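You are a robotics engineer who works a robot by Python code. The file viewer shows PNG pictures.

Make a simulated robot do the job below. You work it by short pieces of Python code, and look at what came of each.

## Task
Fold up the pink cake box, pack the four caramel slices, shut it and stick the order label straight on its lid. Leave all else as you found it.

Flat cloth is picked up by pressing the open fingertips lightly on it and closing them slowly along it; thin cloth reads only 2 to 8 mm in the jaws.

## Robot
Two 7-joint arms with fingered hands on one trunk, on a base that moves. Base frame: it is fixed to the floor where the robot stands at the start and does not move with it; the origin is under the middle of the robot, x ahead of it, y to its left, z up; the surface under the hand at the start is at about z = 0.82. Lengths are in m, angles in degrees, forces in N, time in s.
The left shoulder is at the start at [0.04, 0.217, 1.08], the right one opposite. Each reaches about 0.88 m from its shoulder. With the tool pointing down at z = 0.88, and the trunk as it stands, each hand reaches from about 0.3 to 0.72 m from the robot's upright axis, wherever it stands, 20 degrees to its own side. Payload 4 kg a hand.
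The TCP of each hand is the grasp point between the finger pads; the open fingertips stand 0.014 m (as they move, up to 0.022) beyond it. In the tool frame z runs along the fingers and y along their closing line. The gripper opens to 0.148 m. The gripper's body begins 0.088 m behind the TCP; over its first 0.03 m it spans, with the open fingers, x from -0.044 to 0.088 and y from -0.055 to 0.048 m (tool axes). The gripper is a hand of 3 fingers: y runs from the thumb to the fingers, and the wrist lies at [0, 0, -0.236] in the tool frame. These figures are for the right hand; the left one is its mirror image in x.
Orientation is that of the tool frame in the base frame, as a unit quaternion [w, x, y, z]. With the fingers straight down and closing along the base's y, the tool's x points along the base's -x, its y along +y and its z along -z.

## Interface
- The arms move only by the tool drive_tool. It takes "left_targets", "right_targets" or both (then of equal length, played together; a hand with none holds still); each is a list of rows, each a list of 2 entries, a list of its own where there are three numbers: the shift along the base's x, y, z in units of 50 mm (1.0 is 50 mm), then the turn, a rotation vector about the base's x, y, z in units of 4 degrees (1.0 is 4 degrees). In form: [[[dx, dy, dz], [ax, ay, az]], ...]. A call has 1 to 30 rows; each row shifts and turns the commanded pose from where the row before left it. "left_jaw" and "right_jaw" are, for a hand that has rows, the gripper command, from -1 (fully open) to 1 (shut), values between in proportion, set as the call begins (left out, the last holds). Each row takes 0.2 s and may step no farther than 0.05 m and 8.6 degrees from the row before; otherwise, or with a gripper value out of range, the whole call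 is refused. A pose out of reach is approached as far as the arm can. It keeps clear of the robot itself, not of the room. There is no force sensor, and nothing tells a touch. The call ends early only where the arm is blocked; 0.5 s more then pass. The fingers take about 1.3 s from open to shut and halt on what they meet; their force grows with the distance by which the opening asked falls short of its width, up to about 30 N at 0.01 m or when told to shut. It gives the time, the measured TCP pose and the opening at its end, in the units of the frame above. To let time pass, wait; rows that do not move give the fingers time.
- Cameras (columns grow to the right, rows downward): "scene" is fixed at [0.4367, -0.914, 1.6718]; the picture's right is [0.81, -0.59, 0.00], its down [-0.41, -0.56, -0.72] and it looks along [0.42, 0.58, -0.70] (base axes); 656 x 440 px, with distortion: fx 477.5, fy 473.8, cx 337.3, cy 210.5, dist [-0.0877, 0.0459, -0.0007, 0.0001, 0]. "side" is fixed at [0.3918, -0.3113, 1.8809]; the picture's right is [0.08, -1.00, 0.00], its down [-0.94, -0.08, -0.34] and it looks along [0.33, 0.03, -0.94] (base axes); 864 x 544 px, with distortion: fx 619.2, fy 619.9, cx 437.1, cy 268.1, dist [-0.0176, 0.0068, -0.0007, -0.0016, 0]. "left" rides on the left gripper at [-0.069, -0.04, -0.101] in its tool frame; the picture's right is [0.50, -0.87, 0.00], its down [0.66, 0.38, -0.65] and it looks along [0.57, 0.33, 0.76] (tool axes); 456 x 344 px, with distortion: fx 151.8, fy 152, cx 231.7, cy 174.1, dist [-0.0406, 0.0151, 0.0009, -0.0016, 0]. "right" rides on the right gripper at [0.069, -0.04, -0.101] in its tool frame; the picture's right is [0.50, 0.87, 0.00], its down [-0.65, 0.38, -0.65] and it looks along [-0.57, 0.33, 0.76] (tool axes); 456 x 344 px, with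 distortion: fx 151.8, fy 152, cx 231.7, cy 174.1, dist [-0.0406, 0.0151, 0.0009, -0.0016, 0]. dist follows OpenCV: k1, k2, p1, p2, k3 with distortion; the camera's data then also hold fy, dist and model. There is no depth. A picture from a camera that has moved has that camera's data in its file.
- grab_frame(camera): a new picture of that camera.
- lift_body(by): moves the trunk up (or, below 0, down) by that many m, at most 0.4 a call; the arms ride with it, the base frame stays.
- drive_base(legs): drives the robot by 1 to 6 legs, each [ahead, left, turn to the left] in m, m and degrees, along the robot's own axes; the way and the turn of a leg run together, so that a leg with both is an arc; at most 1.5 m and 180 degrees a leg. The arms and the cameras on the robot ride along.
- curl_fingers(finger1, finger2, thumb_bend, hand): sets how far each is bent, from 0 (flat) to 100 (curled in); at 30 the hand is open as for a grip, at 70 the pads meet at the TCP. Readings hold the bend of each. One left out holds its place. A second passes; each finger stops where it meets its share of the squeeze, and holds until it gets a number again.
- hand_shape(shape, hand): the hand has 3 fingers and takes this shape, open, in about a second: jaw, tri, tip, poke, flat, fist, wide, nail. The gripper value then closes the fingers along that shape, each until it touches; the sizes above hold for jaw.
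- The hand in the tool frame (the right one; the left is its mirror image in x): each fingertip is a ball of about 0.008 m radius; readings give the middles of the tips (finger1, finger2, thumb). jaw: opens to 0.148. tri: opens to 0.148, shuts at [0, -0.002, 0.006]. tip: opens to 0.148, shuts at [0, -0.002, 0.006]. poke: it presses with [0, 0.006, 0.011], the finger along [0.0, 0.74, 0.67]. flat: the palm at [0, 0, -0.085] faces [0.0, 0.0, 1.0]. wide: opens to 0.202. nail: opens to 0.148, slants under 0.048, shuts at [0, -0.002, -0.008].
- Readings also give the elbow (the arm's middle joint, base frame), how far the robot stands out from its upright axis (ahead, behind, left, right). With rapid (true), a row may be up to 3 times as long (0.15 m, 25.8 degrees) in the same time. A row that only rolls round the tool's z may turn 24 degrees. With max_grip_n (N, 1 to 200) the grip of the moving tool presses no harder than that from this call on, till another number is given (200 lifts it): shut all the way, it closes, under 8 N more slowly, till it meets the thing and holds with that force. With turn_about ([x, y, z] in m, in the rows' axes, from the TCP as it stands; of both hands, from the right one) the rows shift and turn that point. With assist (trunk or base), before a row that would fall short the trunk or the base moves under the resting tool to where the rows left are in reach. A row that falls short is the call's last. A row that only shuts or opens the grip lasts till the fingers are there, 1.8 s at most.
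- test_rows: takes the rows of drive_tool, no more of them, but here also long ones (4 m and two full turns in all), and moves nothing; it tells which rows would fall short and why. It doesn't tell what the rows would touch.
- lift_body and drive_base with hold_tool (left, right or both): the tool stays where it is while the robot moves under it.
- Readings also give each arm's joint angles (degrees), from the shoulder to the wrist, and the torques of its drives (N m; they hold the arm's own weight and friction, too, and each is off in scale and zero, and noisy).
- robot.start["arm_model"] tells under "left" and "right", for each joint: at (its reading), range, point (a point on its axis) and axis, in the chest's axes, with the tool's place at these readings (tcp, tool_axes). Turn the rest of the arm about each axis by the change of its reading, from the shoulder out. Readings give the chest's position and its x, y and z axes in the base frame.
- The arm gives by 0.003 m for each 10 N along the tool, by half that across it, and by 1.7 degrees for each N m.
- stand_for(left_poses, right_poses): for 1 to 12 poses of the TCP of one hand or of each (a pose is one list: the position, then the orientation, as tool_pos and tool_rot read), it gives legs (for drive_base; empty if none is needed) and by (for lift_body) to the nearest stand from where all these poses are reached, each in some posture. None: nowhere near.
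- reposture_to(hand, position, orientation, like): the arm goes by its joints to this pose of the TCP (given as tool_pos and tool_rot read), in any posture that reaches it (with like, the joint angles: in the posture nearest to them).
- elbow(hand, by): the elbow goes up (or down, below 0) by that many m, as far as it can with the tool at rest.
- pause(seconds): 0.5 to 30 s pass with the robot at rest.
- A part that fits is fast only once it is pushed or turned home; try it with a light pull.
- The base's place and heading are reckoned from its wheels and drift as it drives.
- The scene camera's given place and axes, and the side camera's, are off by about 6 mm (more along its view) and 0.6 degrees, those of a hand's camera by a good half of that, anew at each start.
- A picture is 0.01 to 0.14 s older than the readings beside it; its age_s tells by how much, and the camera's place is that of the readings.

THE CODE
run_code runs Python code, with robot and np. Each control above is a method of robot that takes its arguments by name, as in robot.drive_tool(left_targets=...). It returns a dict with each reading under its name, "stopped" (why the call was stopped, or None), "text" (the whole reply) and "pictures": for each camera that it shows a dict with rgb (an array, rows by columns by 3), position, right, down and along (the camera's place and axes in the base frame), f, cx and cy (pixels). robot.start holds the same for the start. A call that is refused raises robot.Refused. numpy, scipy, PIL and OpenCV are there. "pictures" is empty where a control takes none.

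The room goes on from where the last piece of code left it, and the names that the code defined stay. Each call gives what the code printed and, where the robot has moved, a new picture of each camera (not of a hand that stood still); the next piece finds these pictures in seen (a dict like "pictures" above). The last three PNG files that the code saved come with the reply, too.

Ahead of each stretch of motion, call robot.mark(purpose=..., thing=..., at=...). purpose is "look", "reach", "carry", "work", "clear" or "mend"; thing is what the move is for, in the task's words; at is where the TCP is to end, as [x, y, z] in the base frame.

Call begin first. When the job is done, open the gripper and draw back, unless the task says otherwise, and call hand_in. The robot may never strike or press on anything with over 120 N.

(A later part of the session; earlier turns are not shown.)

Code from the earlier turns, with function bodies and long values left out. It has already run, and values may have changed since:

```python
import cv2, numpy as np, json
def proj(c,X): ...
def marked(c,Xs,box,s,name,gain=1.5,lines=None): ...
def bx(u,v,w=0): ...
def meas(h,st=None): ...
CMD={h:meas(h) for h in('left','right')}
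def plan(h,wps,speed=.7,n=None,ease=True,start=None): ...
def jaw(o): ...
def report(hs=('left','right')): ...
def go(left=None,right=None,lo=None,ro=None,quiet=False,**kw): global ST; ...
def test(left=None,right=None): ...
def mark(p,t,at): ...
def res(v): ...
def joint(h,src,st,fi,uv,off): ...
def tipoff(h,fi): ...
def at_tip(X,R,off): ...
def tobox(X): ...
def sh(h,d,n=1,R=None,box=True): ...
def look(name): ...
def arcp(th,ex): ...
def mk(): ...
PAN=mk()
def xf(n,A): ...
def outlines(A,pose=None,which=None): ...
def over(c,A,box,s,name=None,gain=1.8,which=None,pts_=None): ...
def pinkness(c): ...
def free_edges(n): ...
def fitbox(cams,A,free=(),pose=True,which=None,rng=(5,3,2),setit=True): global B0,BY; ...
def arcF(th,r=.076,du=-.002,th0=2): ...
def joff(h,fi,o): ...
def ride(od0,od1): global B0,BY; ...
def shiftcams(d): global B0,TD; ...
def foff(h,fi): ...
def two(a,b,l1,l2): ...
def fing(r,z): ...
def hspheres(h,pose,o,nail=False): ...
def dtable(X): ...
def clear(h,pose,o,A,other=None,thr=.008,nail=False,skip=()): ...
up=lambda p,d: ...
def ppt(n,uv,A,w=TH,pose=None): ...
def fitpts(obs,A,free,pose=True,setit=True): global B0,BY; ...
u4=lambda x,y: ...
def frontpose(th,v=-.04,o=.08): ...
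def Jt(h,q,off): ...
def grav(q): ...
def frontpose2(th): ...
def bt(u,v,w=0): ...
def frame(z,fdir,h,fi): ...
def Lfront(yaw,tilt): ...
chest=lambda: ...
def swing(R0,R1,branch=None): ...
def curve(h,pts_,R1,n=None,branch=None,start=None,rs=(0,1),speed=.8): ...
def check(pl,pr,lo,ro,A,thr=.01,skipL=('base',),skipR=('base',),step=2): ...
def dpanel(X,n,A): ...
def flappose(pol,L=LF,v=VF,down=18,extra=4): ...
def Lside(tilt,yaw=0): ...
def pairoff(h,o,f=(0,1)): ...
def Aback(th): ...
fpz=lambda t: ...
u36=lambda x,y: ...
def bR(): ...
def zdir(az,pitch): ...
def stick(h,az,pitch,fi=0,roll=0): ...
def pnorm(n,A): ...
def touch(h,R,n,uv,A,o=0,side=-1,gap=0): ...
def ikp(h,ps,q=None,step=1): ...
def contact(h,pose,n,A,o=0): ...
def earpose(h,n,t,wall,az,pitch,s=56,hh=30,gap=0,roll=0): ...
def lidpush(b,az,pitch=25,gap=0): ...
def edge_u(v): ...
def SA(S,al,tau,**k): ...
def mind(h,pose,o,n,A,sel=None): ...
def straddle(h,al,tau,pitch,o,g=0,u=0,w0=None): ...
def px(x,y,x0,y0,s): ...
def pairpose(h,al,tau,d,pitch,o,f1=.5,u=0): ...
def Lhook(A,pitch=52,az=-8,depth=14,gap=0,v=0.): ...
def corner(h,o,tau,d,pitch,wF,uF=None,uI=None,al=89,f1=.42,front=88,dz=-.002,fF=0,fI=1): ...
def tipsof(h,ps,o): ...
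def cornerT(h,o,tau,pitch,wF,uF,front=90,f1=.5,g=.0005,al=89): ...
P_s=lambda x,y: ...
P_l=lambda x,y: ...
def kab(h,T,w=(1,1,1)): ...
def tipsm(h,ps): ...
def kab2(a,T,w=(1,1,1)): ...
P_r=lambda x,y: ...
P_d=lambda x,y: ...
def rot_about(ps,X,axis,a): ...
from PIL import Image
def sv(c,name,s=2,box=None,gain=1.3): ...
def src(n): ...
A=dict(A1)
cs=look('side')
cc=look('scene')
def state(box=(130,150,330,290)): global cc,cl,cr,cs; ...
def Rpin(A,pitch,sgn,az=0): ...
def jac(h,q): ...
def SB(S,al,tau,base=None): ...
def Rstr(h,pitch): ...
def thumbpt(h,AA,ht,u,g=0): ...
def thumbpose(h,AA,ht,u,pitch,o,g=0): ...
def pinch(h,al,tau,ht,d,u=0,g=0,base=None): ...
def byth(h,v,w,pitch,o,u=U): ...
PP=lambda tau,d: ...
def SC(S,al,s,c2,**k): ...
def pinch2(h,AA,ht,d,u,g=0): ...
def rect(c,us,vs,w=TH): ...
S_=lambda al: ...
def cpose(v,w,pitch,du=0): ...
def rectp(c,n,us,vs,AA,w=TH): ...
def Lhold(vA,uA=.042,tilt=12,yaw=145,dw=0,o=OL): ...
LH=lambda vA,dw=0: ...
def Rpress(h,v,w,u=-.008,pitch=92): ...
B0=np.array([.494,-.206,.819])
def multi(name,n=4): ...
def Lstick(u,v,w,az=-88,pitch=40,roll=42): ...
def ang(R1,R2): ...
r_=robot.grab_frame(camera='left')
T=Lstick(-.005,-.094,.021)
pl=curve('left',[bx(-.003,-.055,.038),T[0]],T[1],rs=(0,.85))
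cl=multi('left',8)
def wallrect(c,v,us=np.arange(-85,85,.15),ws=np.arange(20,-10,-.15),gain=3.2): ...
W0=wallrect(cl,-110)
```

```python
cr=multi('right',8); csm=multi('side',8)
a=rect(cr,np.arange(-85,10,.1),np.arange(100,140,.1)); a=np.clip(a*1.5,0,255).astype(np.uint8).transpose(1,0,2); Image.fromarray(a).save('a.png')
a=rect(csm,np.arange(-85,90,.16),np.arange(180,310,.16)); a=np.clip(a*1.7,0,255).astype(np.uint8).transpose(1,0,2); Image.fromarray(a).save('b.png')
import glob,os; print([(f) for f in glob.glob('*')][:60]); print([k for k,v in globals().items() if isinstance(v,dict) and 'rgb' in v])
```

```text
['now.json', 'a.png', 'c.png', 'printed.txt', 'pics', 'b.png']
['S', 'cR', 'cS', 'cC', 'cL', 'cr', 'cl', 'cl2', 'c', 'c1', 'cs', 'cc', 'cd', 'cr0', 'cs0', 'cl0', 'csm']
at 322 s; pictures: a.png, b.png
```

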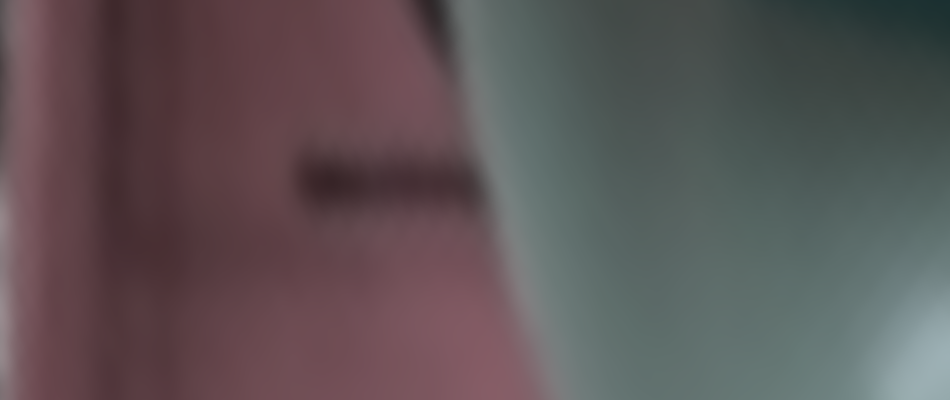

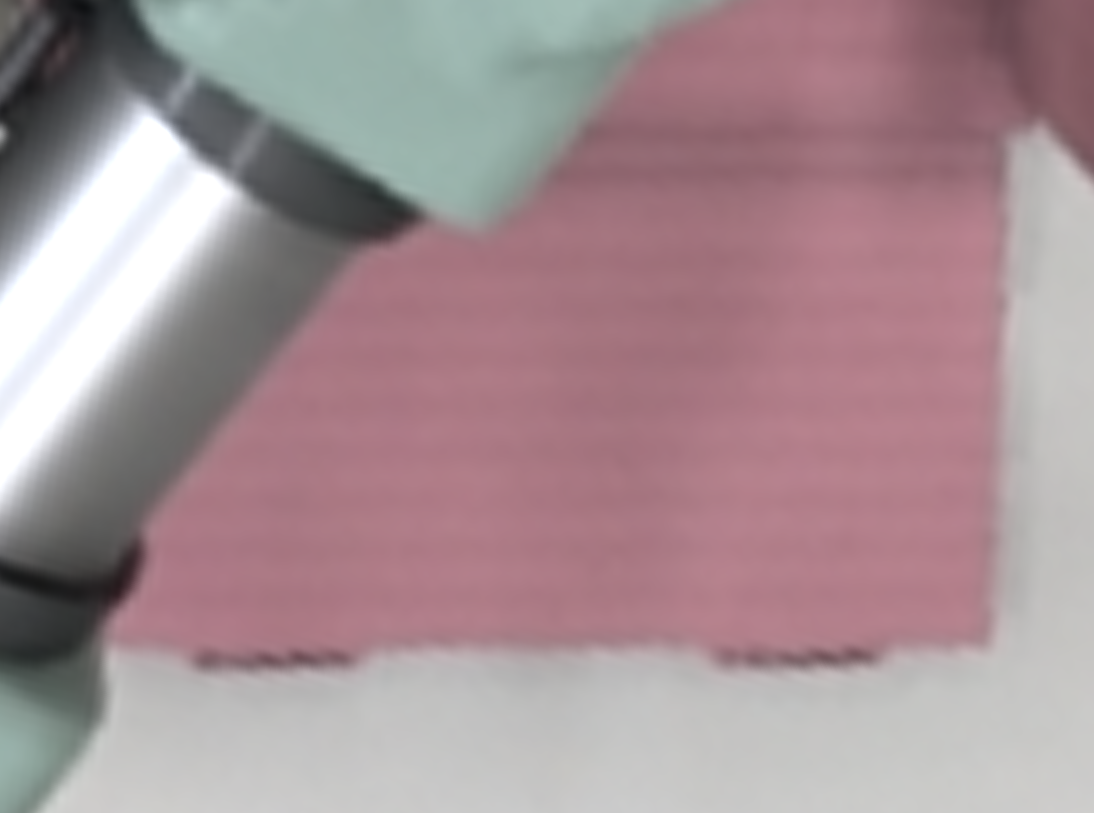

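```python
T=Lstick(-.005,-.108,.020); mark('work','pink cake box (seat right tabs)',T[0])
go(left=plan('left',[T],n=5)); state(); print(meas('right')[0]-CMD['right'][0])
fitbox([cs,cc],A,free=('lid','tuck','back','front'),rng=(5,3,2)); state()
cl=multi('left',8); W1=wallrect(cl,-110); Image.fromarray(np.vstack([W0,W1])).save('a.png'); marked(cl,None,(60,40,400,300),3,'b.png',2.2);
```

```text
left pos [ 0.4865 -0.3009  0.8442] err [3.2 8.2 1.3] ang 0.6 open 0.0 bend [71.0, 71.0, 71.0] q [65.7, 17.9, -67.2, 90.0, -106.5, 71.8, 82.7] 
   tips [[-0.0043, 0.0014, 0.0069], [0.0038, 0.0012, 0.0046], [0.0005, -0.0077, 0.0047]] tq [14.96, -9.04, 5.87, 5.66, 1.54, -2.12, -0.05]
L [[-6.5, -99.3, 19.4], [-0.2, -100.7, 24.9], [3.0, -94.9, 18.0]] [71.0, 71.0, 71.0]
R [[-9.4, -115.8, 91.8], [-0.4, -115.2, 92.9], [-4.2, -124.9, 89.6]] [72.0, 72.0, 70.0]
[0.0023036  0.00104064 0.01613957]
fit 560 rms 0.77 [ 0.4945 -0.2066 -3.7428 -2.5699  1.517  86.0515 87.7188] ('lid', 'tuck', 'back', 'front')
L [[-5.8, -98.9, 19.4], [0.5, -100.2, 24.9], [3.7, -94.5, 18.0]] [71.0, 71.0, 71.0]
R [[-8.7, -115.4, 91.8], [0.2, -114.7, 92.9], [-3.5, -124.5, 89.6]] [72.0, 72.0, 70.0]
at 323 s; pictures: scene, left, side, a.png, b.png
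```

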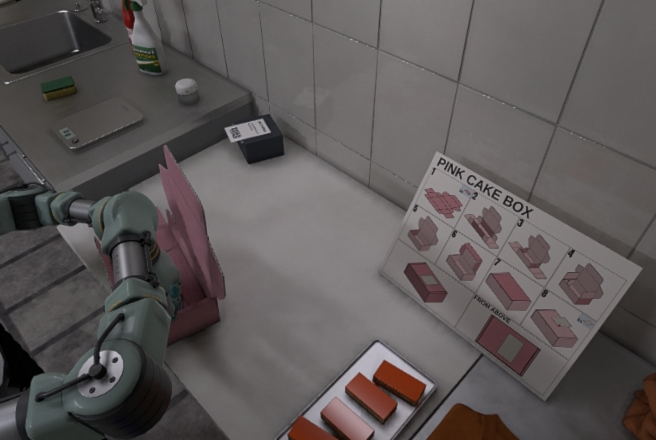

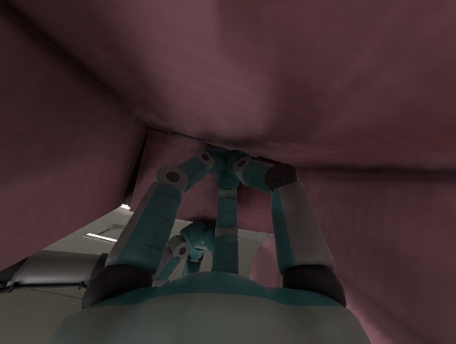

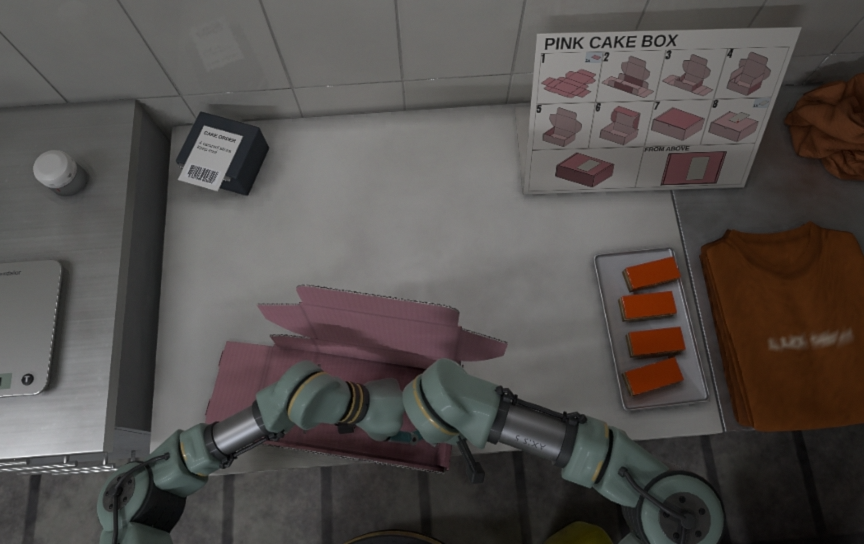

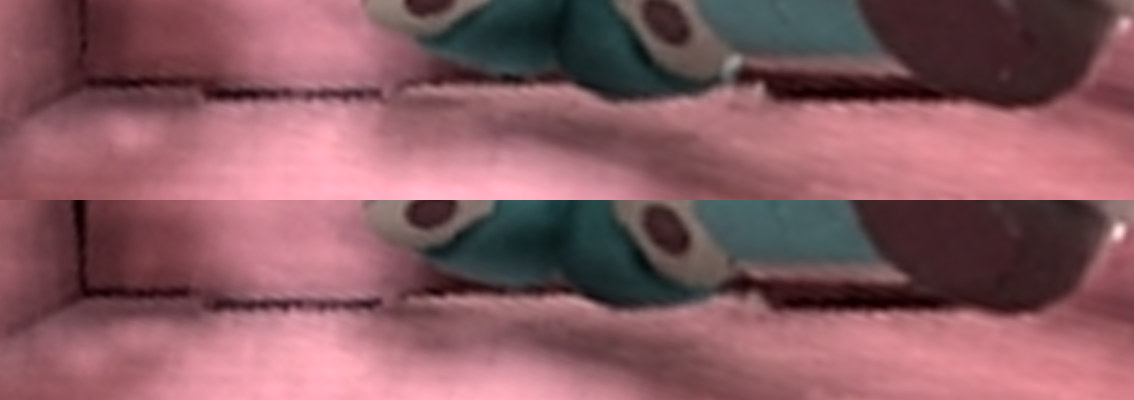

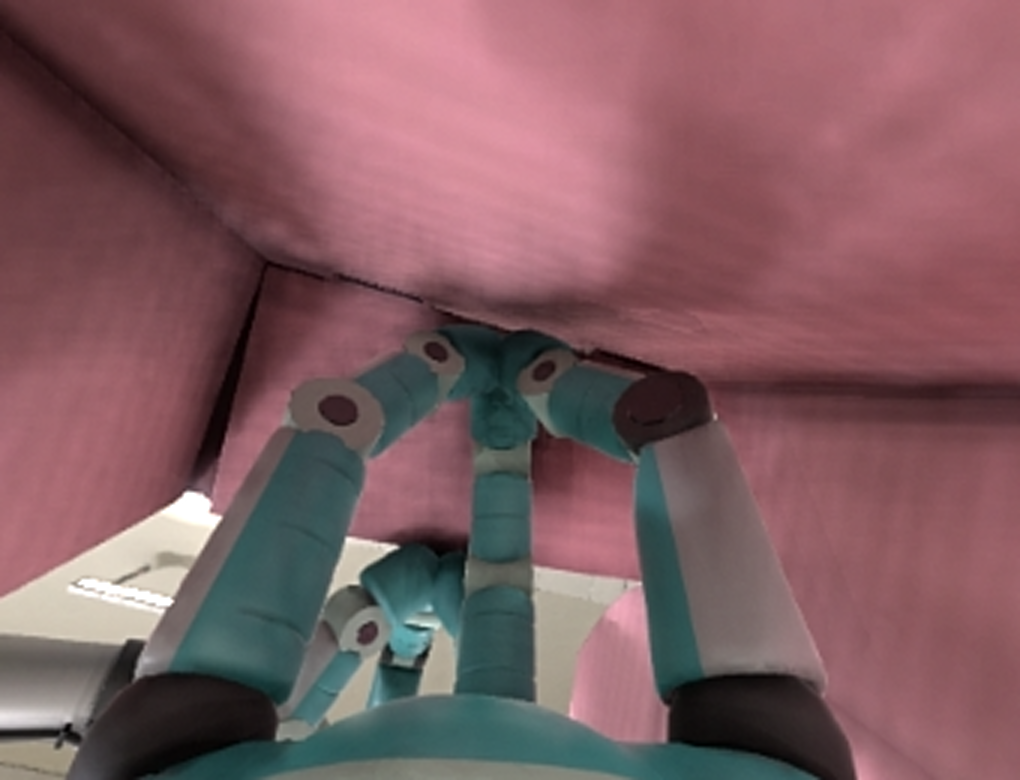

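```python
p,R=CMD['right']; T=(p+[0,0,.011],R); mark('work','pink cake box (seat right tabs)',T[0])
go(right=plan('right',[T],n=4)); report(['left']); state()
fitbox([cs,cc],A,free=('lid','tuck','back','front'),rng=(5,3,2)); state()
cl=multi('left',8); W2=wallrect(cl,-110); Image.fromarray(np.vstack([W0,W1,W2])).save('a.png'); marked(cl,None,(60,40,400,300),3,'b.png',2.2);
```

```text
right pos [ 0.482  -0.3245  0.9149] err [ 1.9 -2.8  5.7] ang 0.5 open 0.0003 bend [72.0, 72.0, 70.0] q [101.7, 30.5, -93.4, 101.3, -117.9, 113.2, 128.3] 
   tips [[0.0051, -0.0004, 0.0029], [-0.0044, -0.0007, 0.0027], [-0.0004, -0.0097, 0.0061]] tq [9.84, -3.49, 3.25, 1.36, 0.85, -0.69, 0.06]
left pos [ 0.487  -0.3065  0.8453] err [3.7 2.6 2.4] ang 0.5 open 0.0 bend [71.0, 71.0, 71.0] q [65.6, 17.6, -67.2, 90.1, -106.6, 71.5, 82.9] 
   tips [[-0.0043, 0.0014, 0.0069], [0.0041, 0.0024, 0.0046], [-0.0001, -0.0057, 0.005]] tq [15.15, -5.14, 5.1, 5.17, 0.83, -1.34, -0.01]
L [[-4.9, -104.4, 20.5], [0.7, -106.5, 26.9], [2.8, -101.1, 19.8]] [71.0, 71.0, 71.0]
R [[-9.8, -119.2, 93.0], [-0.3, -118.9, 93.2], [-3.7, -128.3, 90.2]] [72.0, 72.0, 70.0]
fit 574 rms 0.76 [ 0.4943 -0.2118 -3.9399 -2.4875  1.7946 85.7498 87.5048] ('lid', 'tuck', 'back', 'front')
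L [[-4.7, -99.3, 20.5], [1.0, -101.4, 26.9], [3.0, -96.0, 19.8]] [71.0, 71.0, 71.0]
R [[-9.5, -114.1, 93.0], [-0.0, -113.8, 93.2], [-3.4, -123.2, 90.2]] [72.0, 72.0, 70.0]
at 324 s; pictures: scene, right, left, side, a.png, b.png
```

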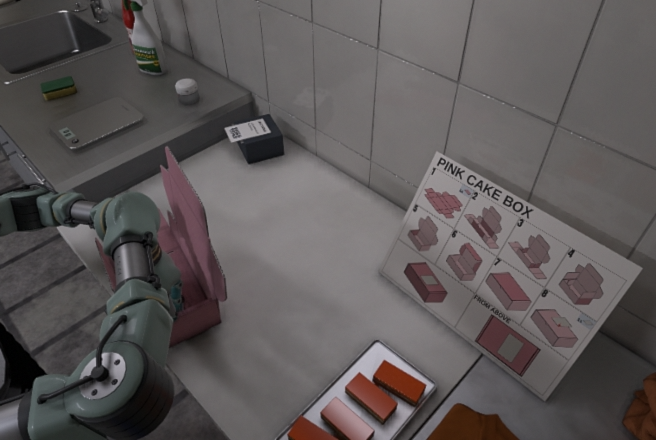

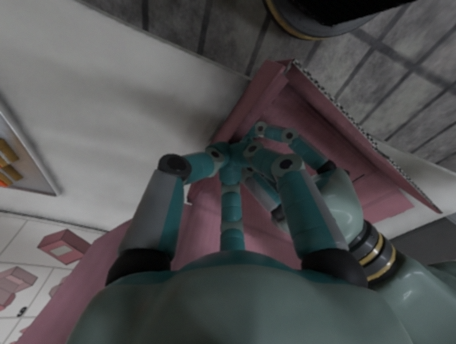

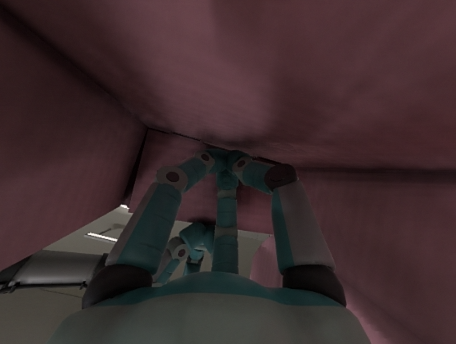

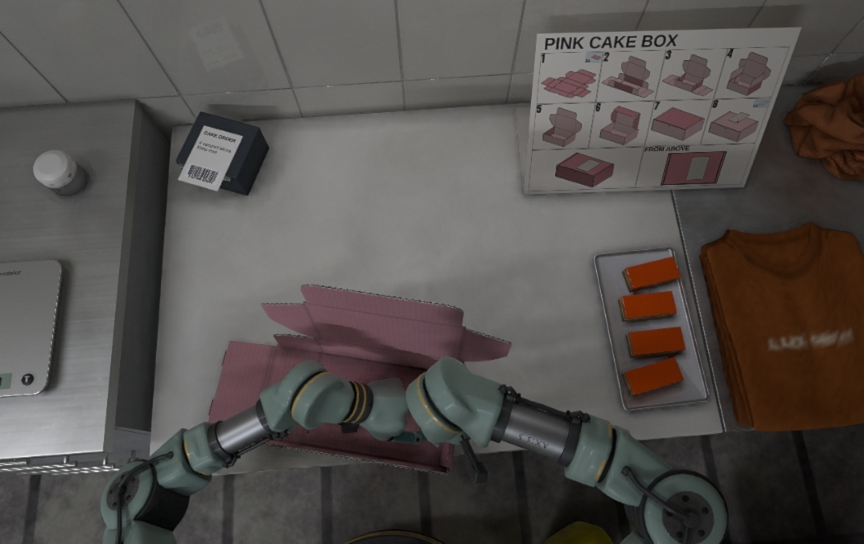

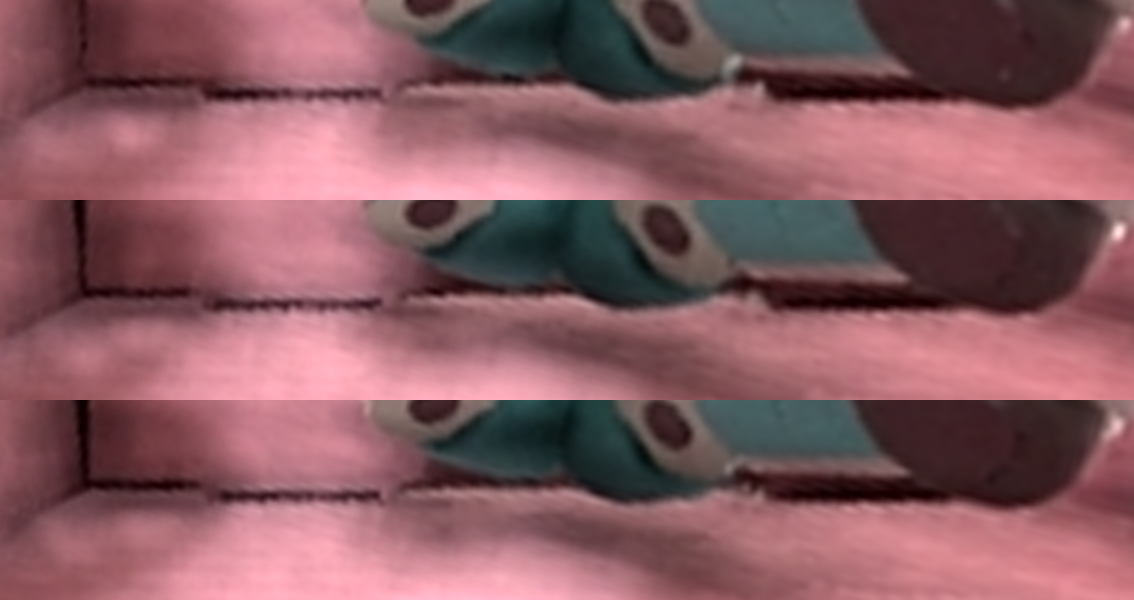

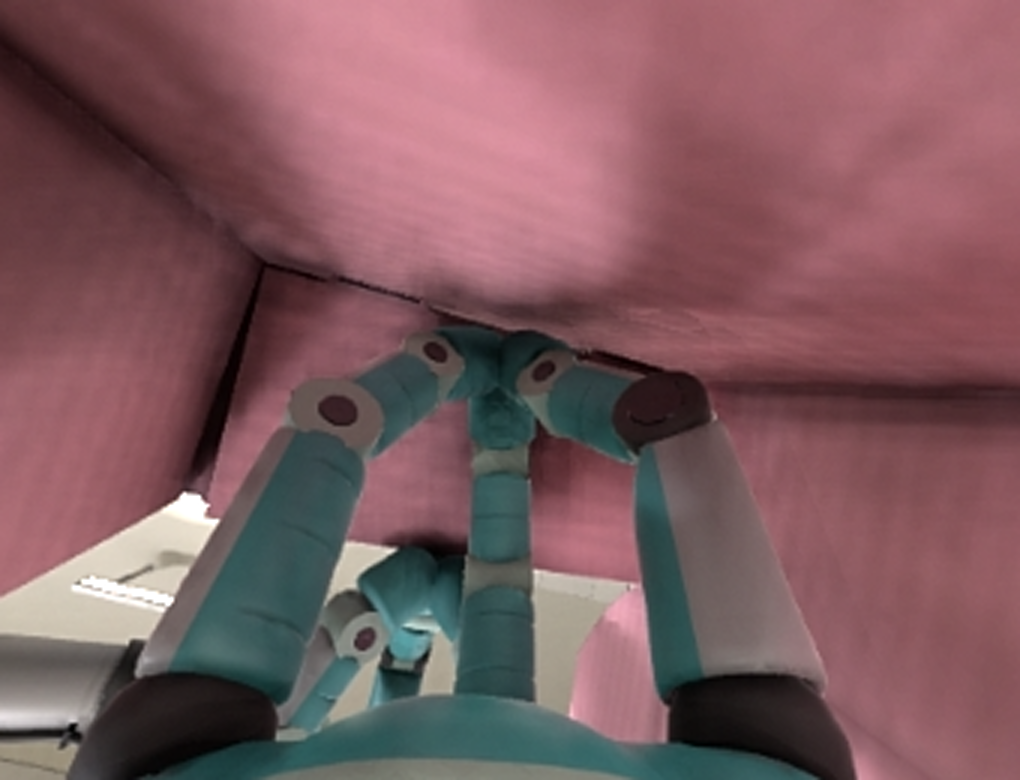

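```python
p,R=CMD['right']; T=(p+[0,-.002,.016],R); mark('clear','pink cake box (right wall)',T[0])
go(right=plan('right',[T],n=3),quiet=True)
cl=multi('left',4); W3=wallrect(cl,-110); report(['left','right']); state()
Image.fromarray(np.vstack([W2,W3])).save('a.png'); marked(cl,None,(60,40,400,300),3,'b.png',2.2);
```

```text
left pos [ 0.4845 -0.3112  0.8432] err [ 1.2 -2.1  0.3] ang 0.5 open 0.0 bend [71.0, 71.0, 71.0] q [65.5, 17.1, -67.4, 90.2, -107.0, 71.2, 83.4] 
   tips [[-0.0056, 0.004, 0.0059], [0.0053, 0.0022, 0.0061], [-0.0001, -0.0057, 0.005]] tq [16.91, 0.52, 5.96, 4.13, 0.58, -0.54, -0.06]
right pos [ 0.4805 -0.324   0.9256] err [ 0.4 -0.3  0.4] ang 0.2 open 0.0002 bend [72.0, 72.0, 70.0] q [102.9, 30.5, -92.9, 101.3, -116.9, 114.1, 127.5] 
   tips [[0.0053, 0.0013, 0.0039], [-0.0046, 0.0011, 0.0048], [-0.0003, -0.0073, 0.0059]] tq [14.24, -0.84, 4.24, -0.5, 0.22, 0.05, 0.03]
L [[-9.6, -104.2, 19.8], [-0.1, -107.8, 24.3], [0.9, -100.8, 17.7]] [71.0, 71.0, 71.0]
R [[-11.4, -112.1, 102.6], [-1.5, -111.6, 101.8], [-5.2, -120.4, 101.0]] [72.0, 72.0, 70.0]
at 326 s; pictures: scene, right, left, side, a.png, b.png
```

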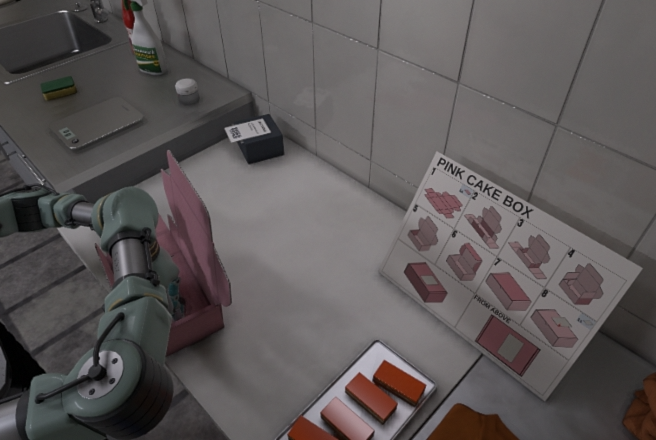

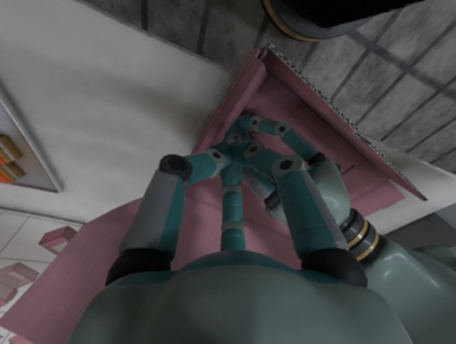

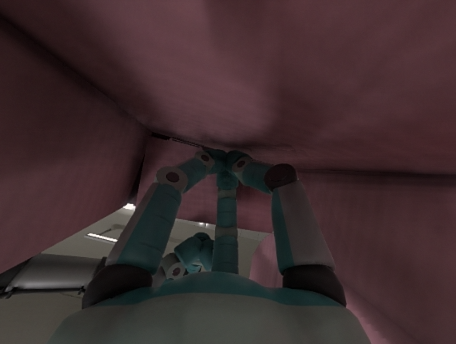

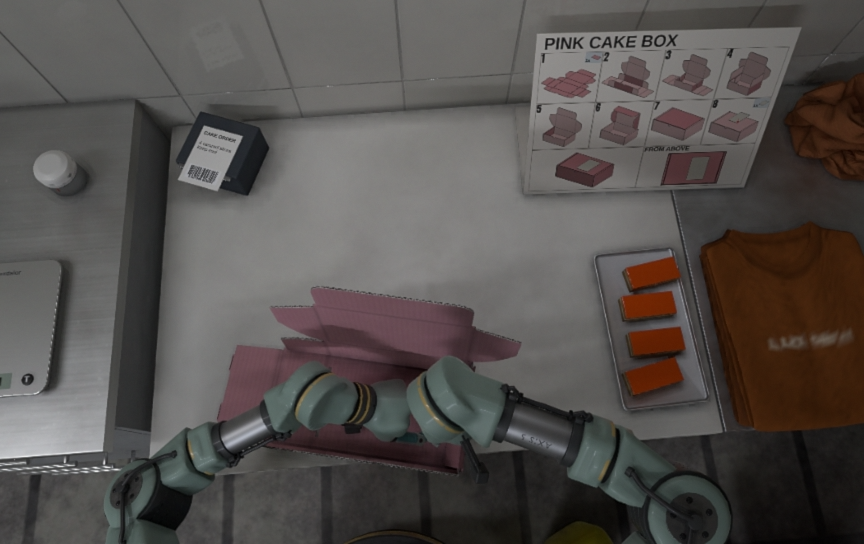

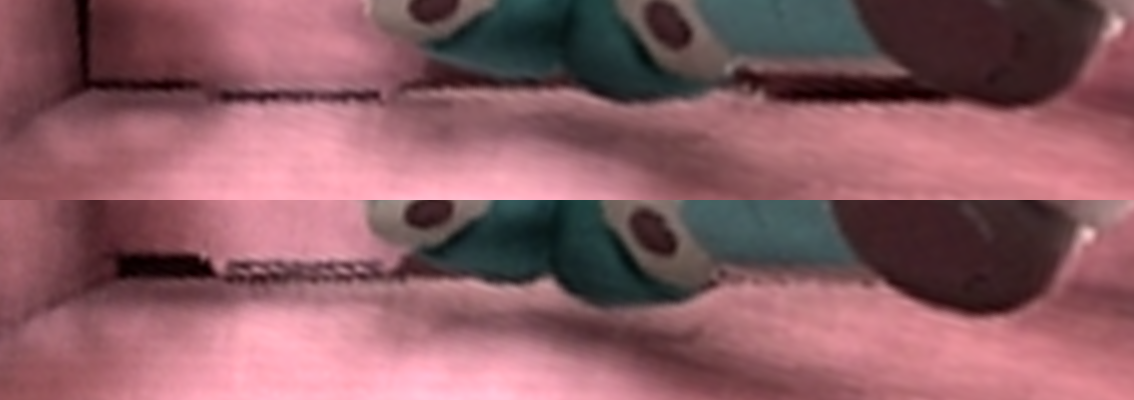

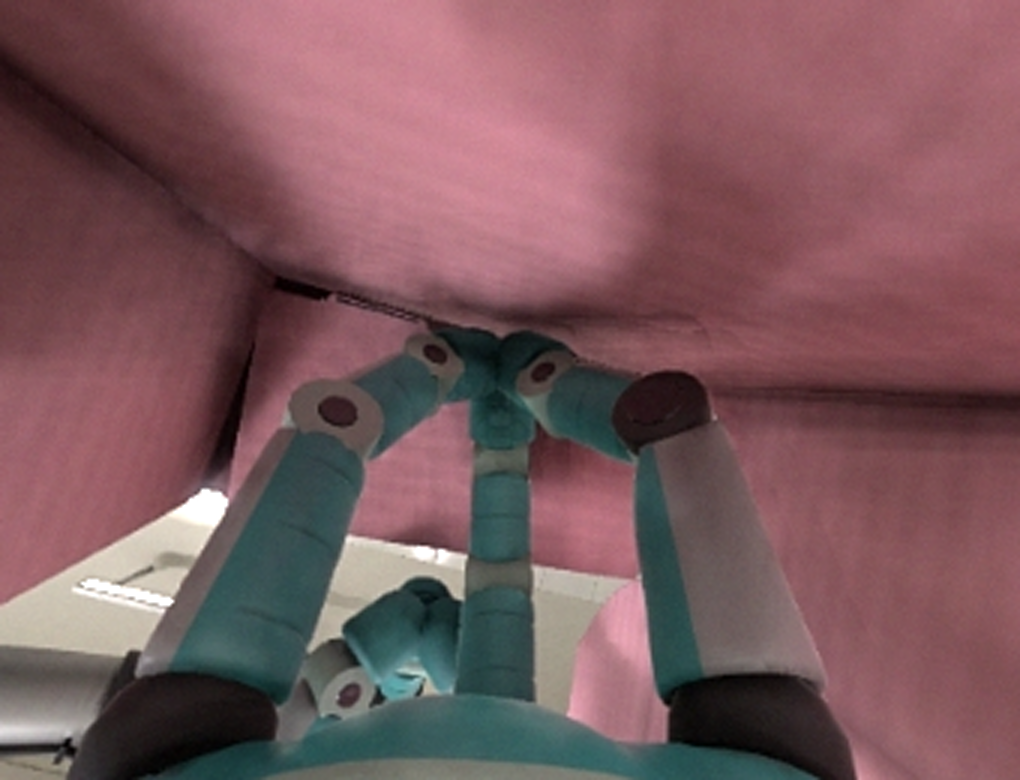

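```python
B0=B0+[0,-.017,0]
fitbox([cs,cc],A,free=('lid','tuck','back','front'),rng=(8,5,3,2)); state()
cl=multi('left',8); cr=multi('right',8)
over(cl,A,(130,105,310,215),6,'a.png',2.6)
marked(cl,None,(140,115,220,160),14,'b.png',3)
over(cr,A,(180,30,330,170),7,'c.png',2.0); print(tobox(cr['position'])*1000)
```

```text
fit 605 rms 0.77 [ 0.4918 -0.2272 -2.9627 -1.6346  1.3331 84.8319 87.7359] ('lid', 'tuck', 'back', 'front')
L [[-9.6, -88.5, 19.8], [-0.3, -92.2, 24.3], [0.9, -85.3, 17.7]] [71.0, 71.0, 71.0]
R [[-11.6, -96.4, 102.6], [-1.7, -96.1, 101.8], [-5.5, -104.7, 101.0]] [72.0, 72.0, 70.0]
[ -69.55519846 -133.57557278  211.72230822]
at 326 s; pictures: a.png, b.png, c.png
```

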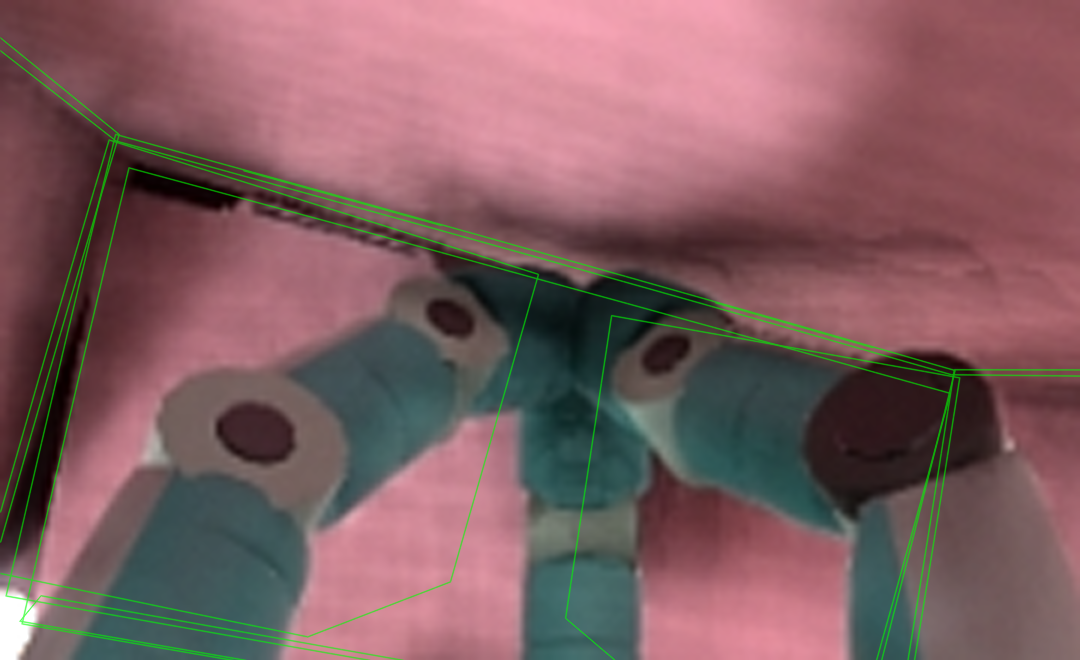

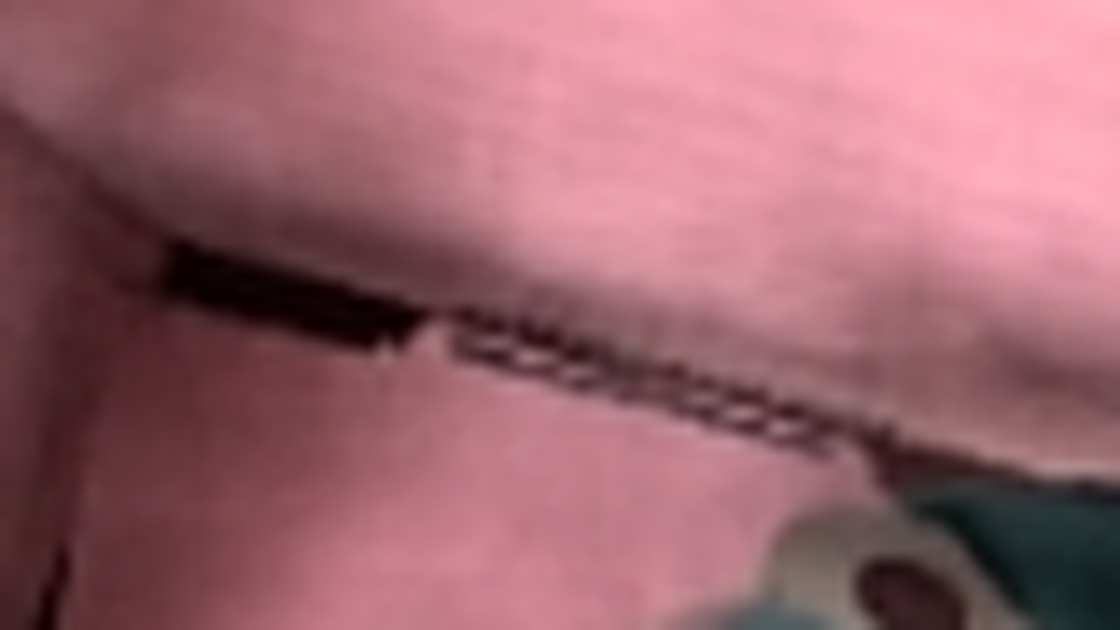

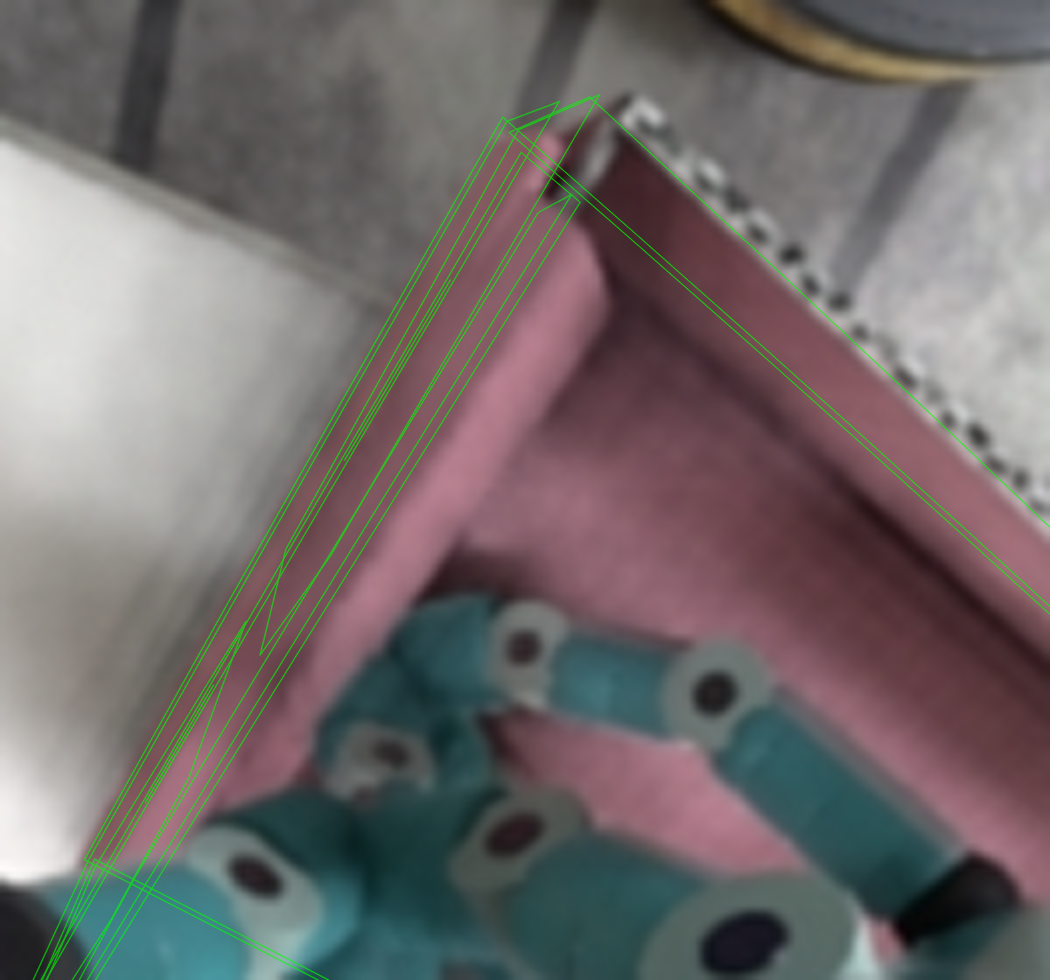

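```python
fs=sorted(glob.glob('pics/*')); print(len(fs),fs[:12],fs[-12:])
for k in ['cl2','c','c1','cd','cr0','cs0','cl0','cR','cL','S']:
    v=globals()[k]; print(k,v['rgb'].shape,np.round(v['position'],3))
```

```text
1918 ['pics/000_left.json', 'pics/000_left.png', 'pics/000_right.json', 'pics/000_right.png', 'pics/000_scene.json', 'pics/000_scene.png', 'pics/000_side.json', 'pics/000_side.png', 'pics/001_left.json', 'pics/001_left.png', 'pics/001_right.json', 'pics/001_right.png'] ['pics/740_right.json', 'pics/740_right.png', 'pics/741_right.json', 'pics/741_right.png', 'pics/742_right.json', 'pics/742_right.png', 'pics/743_right.json', 'pics/743_right.png', 'pics/744_right.json', 'pics/744_right.png', 'pics/745_right.json', 'pics/745_right.png']
cl2 (344, 456, 3) [ 0.784 -0.179  0.954]
c (344, 456, 3) [0.576 0.057 0.872]
c1 (344, 456, 3) [ 0.633 -0.291  0.941]
cd (544, 864, 3) [ 0.391 -0.311  1.872]
cr0 (344, 456, 3) [ 0.319 -0.313  0.965]
cs0 (544, 864, 3) [ 0.391 -0.311  1.872]
cl0 (344, 456, 3) [ 0.468 -0.137  0.914]
cR (344, 456, 3) [ 0.336 -0.247  1.171]
cL (344, 456, 3) [0.609 0.117 1.125]
S (544, 864, 3) [ 0.392 -0.311  1.881]
at 326 s; pictures: none, as the robot has not moved
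```

```python
import json
def sheet(files,name,cols=6,sc=.62):
    ims=[]
    for f in files:
        im=np.array(Image.open(f).convert('RGB')); im=np.clip(im*1.6,0,255).astype(np.uint8); im=cv2.resize(im,None,fx=sc,fy=sc,interpolation=cv2.INTER_AREA)
        cv2.putText(im,os.path.basename(f)[:-4],(3,14),0,.5,(255,255,0),1); ims.append(im)
    while len(ims)%cols: ims.append(np.zeros_like(ims[0]))
    Image.fromarray(np.vstack([np.hstack(ims[i:i+cols]) for i in range(0,len(ims),cols)])).save(name)
for h,nm in(('left','a.png'),('right','b.png')):
    keep=[];last=None
    for f in sorted(glob.glob('pics/*_%s.json'%h)):
        j=json.load(open(f)); p=np.array(j['position'])
        if last is None or np.linalg.norm(p-last)>.015: keep.append(f[:-5]+'.png'); last=p
    print(h,len(keep)); sheet(keep[-30:],nm)
```

```text
left 32
right 63
at 326 s; pictures: a.png, b.png
```

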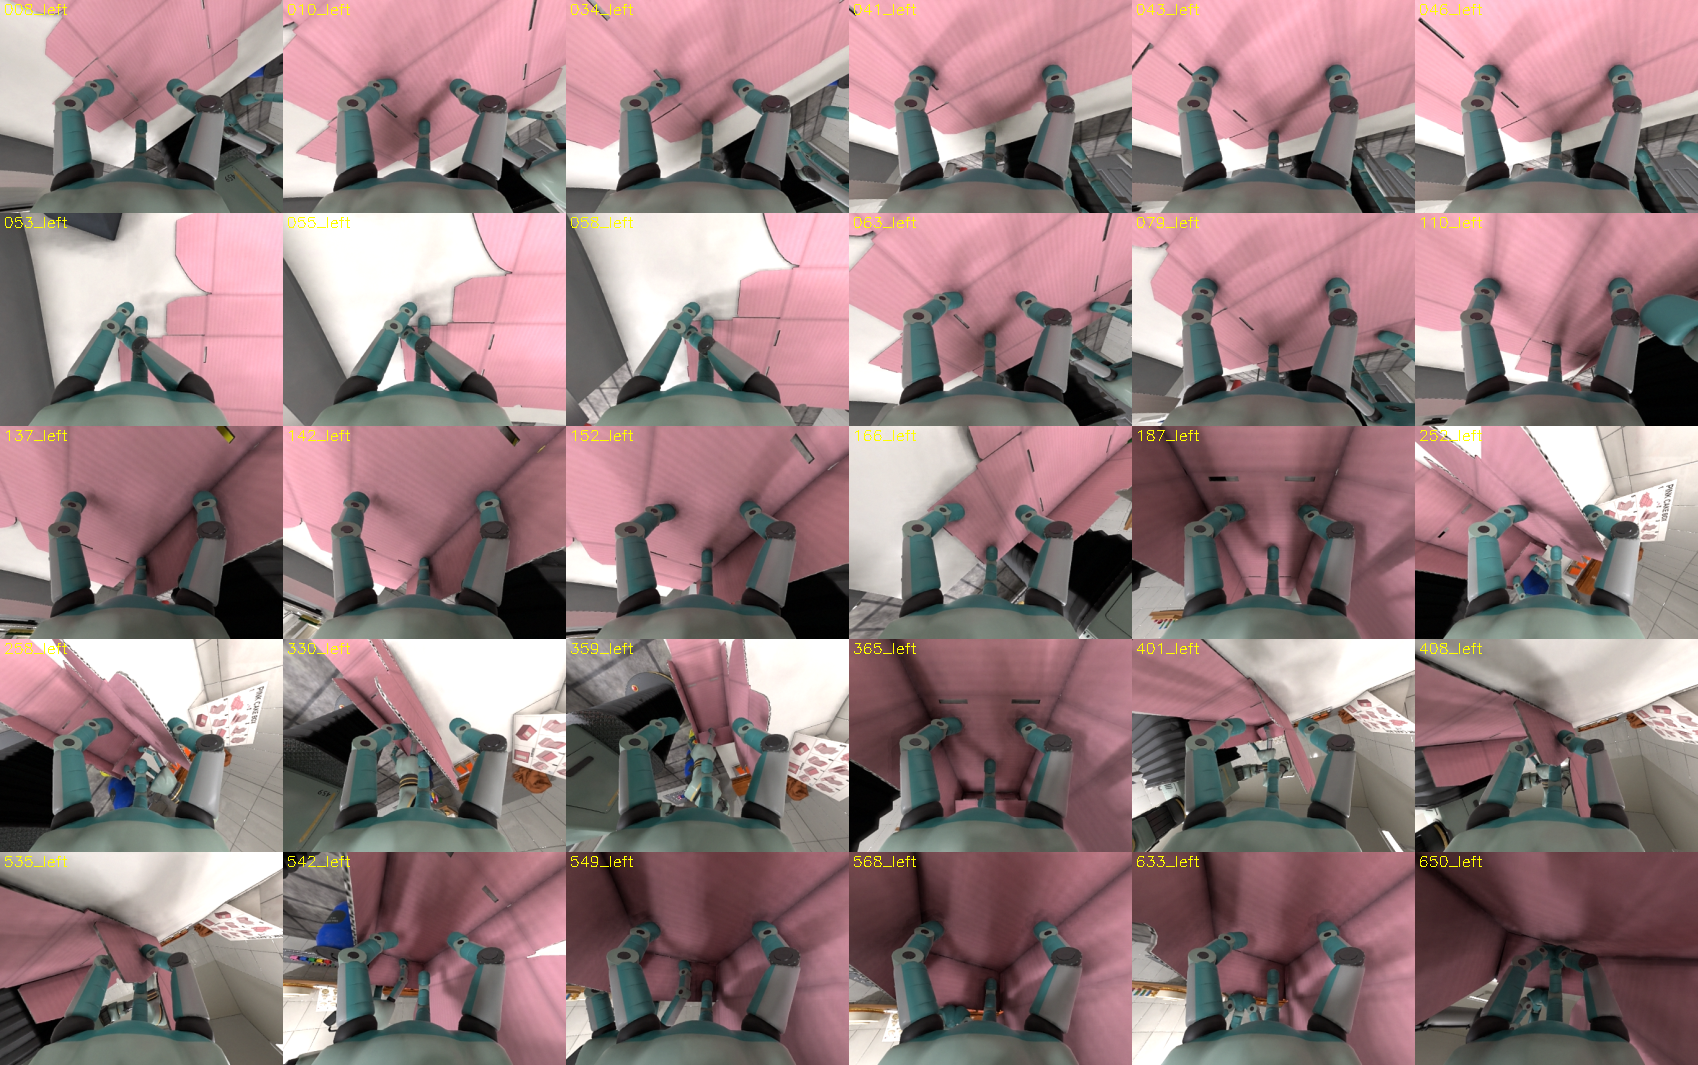

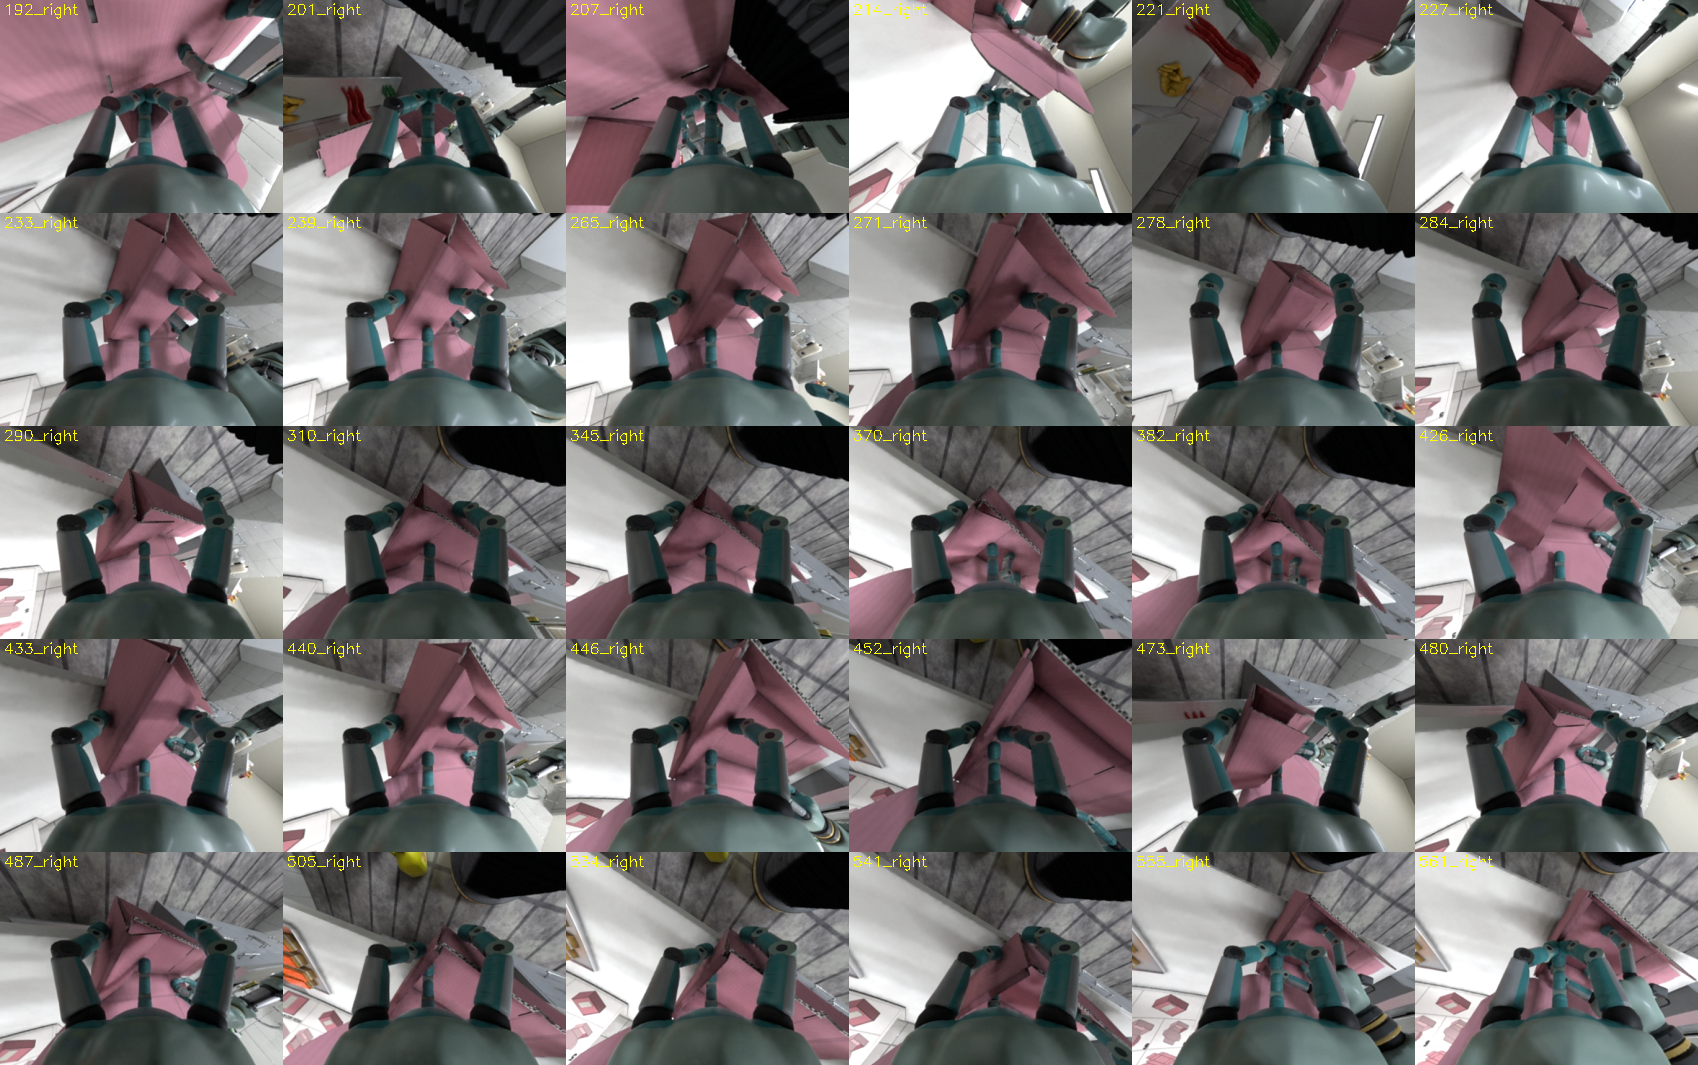

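```python
def crop(f,box,s,g=2.0):
    im=np.array(Image.open('pics/'+f+'.png').convert('RGB')).astype(float); x0,y0,x1,y1=box
    return cv2.resize(np.clip(im[y0:y1,x0:x1]*g,0,255).astype(np.uint8),None,fx=s,fy=s,interpolation=cv2.INTER_CUBIC)
Image.fromarray(np.vstack([np.hstack([crop('290_right',(200,110,300,190),7),crop('487_right',(195,90,295,170),7)]),np.hstack([crop('426_right',(220,55,320,135),7),crop('473_right',(195,75,295,155),7)])])).save('a.png')
Image.fromarray(np.vstack([np.hstack([crop('505_right',(220,120,320,200),7),crop('531_right',(220,120,320,200),7)]),np.hstack([crop('187_left',(110,55,210,135),7),crop('152_left',(335,0,435,80),7)])])).save('b.png')
```

```text
Traceback (most recent call last):
  File "code215", line 5, in <module>
    Image.fromarray(np.vstack([np.hstack([crop('505_right',(220,120,320,200),7),crop('531_right',(220,120,320,200),7)]),np.hstack([crop('187_left',(110,55,210,135),7),crop('152_left',(335,0,435,80),7)])])).save('b.png')
                                                                                ~~~~^^^^^^^^^^^^^^^^^^^^^^^^^^^^^^^^^
  File "code215", line 2, in crop
    im=np.array(Image.open('pics/'+f+'.png').convert('RGB')).astype(float); x0,y0,x1,y1=box
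                ~~~~~~~~~~^^^^^^^^^^^^^^^^^^
FileNotFoundError: [Errno 2] No such file or directory: 'pics/531_right.png'
at 326 s; pictures: a.png
```

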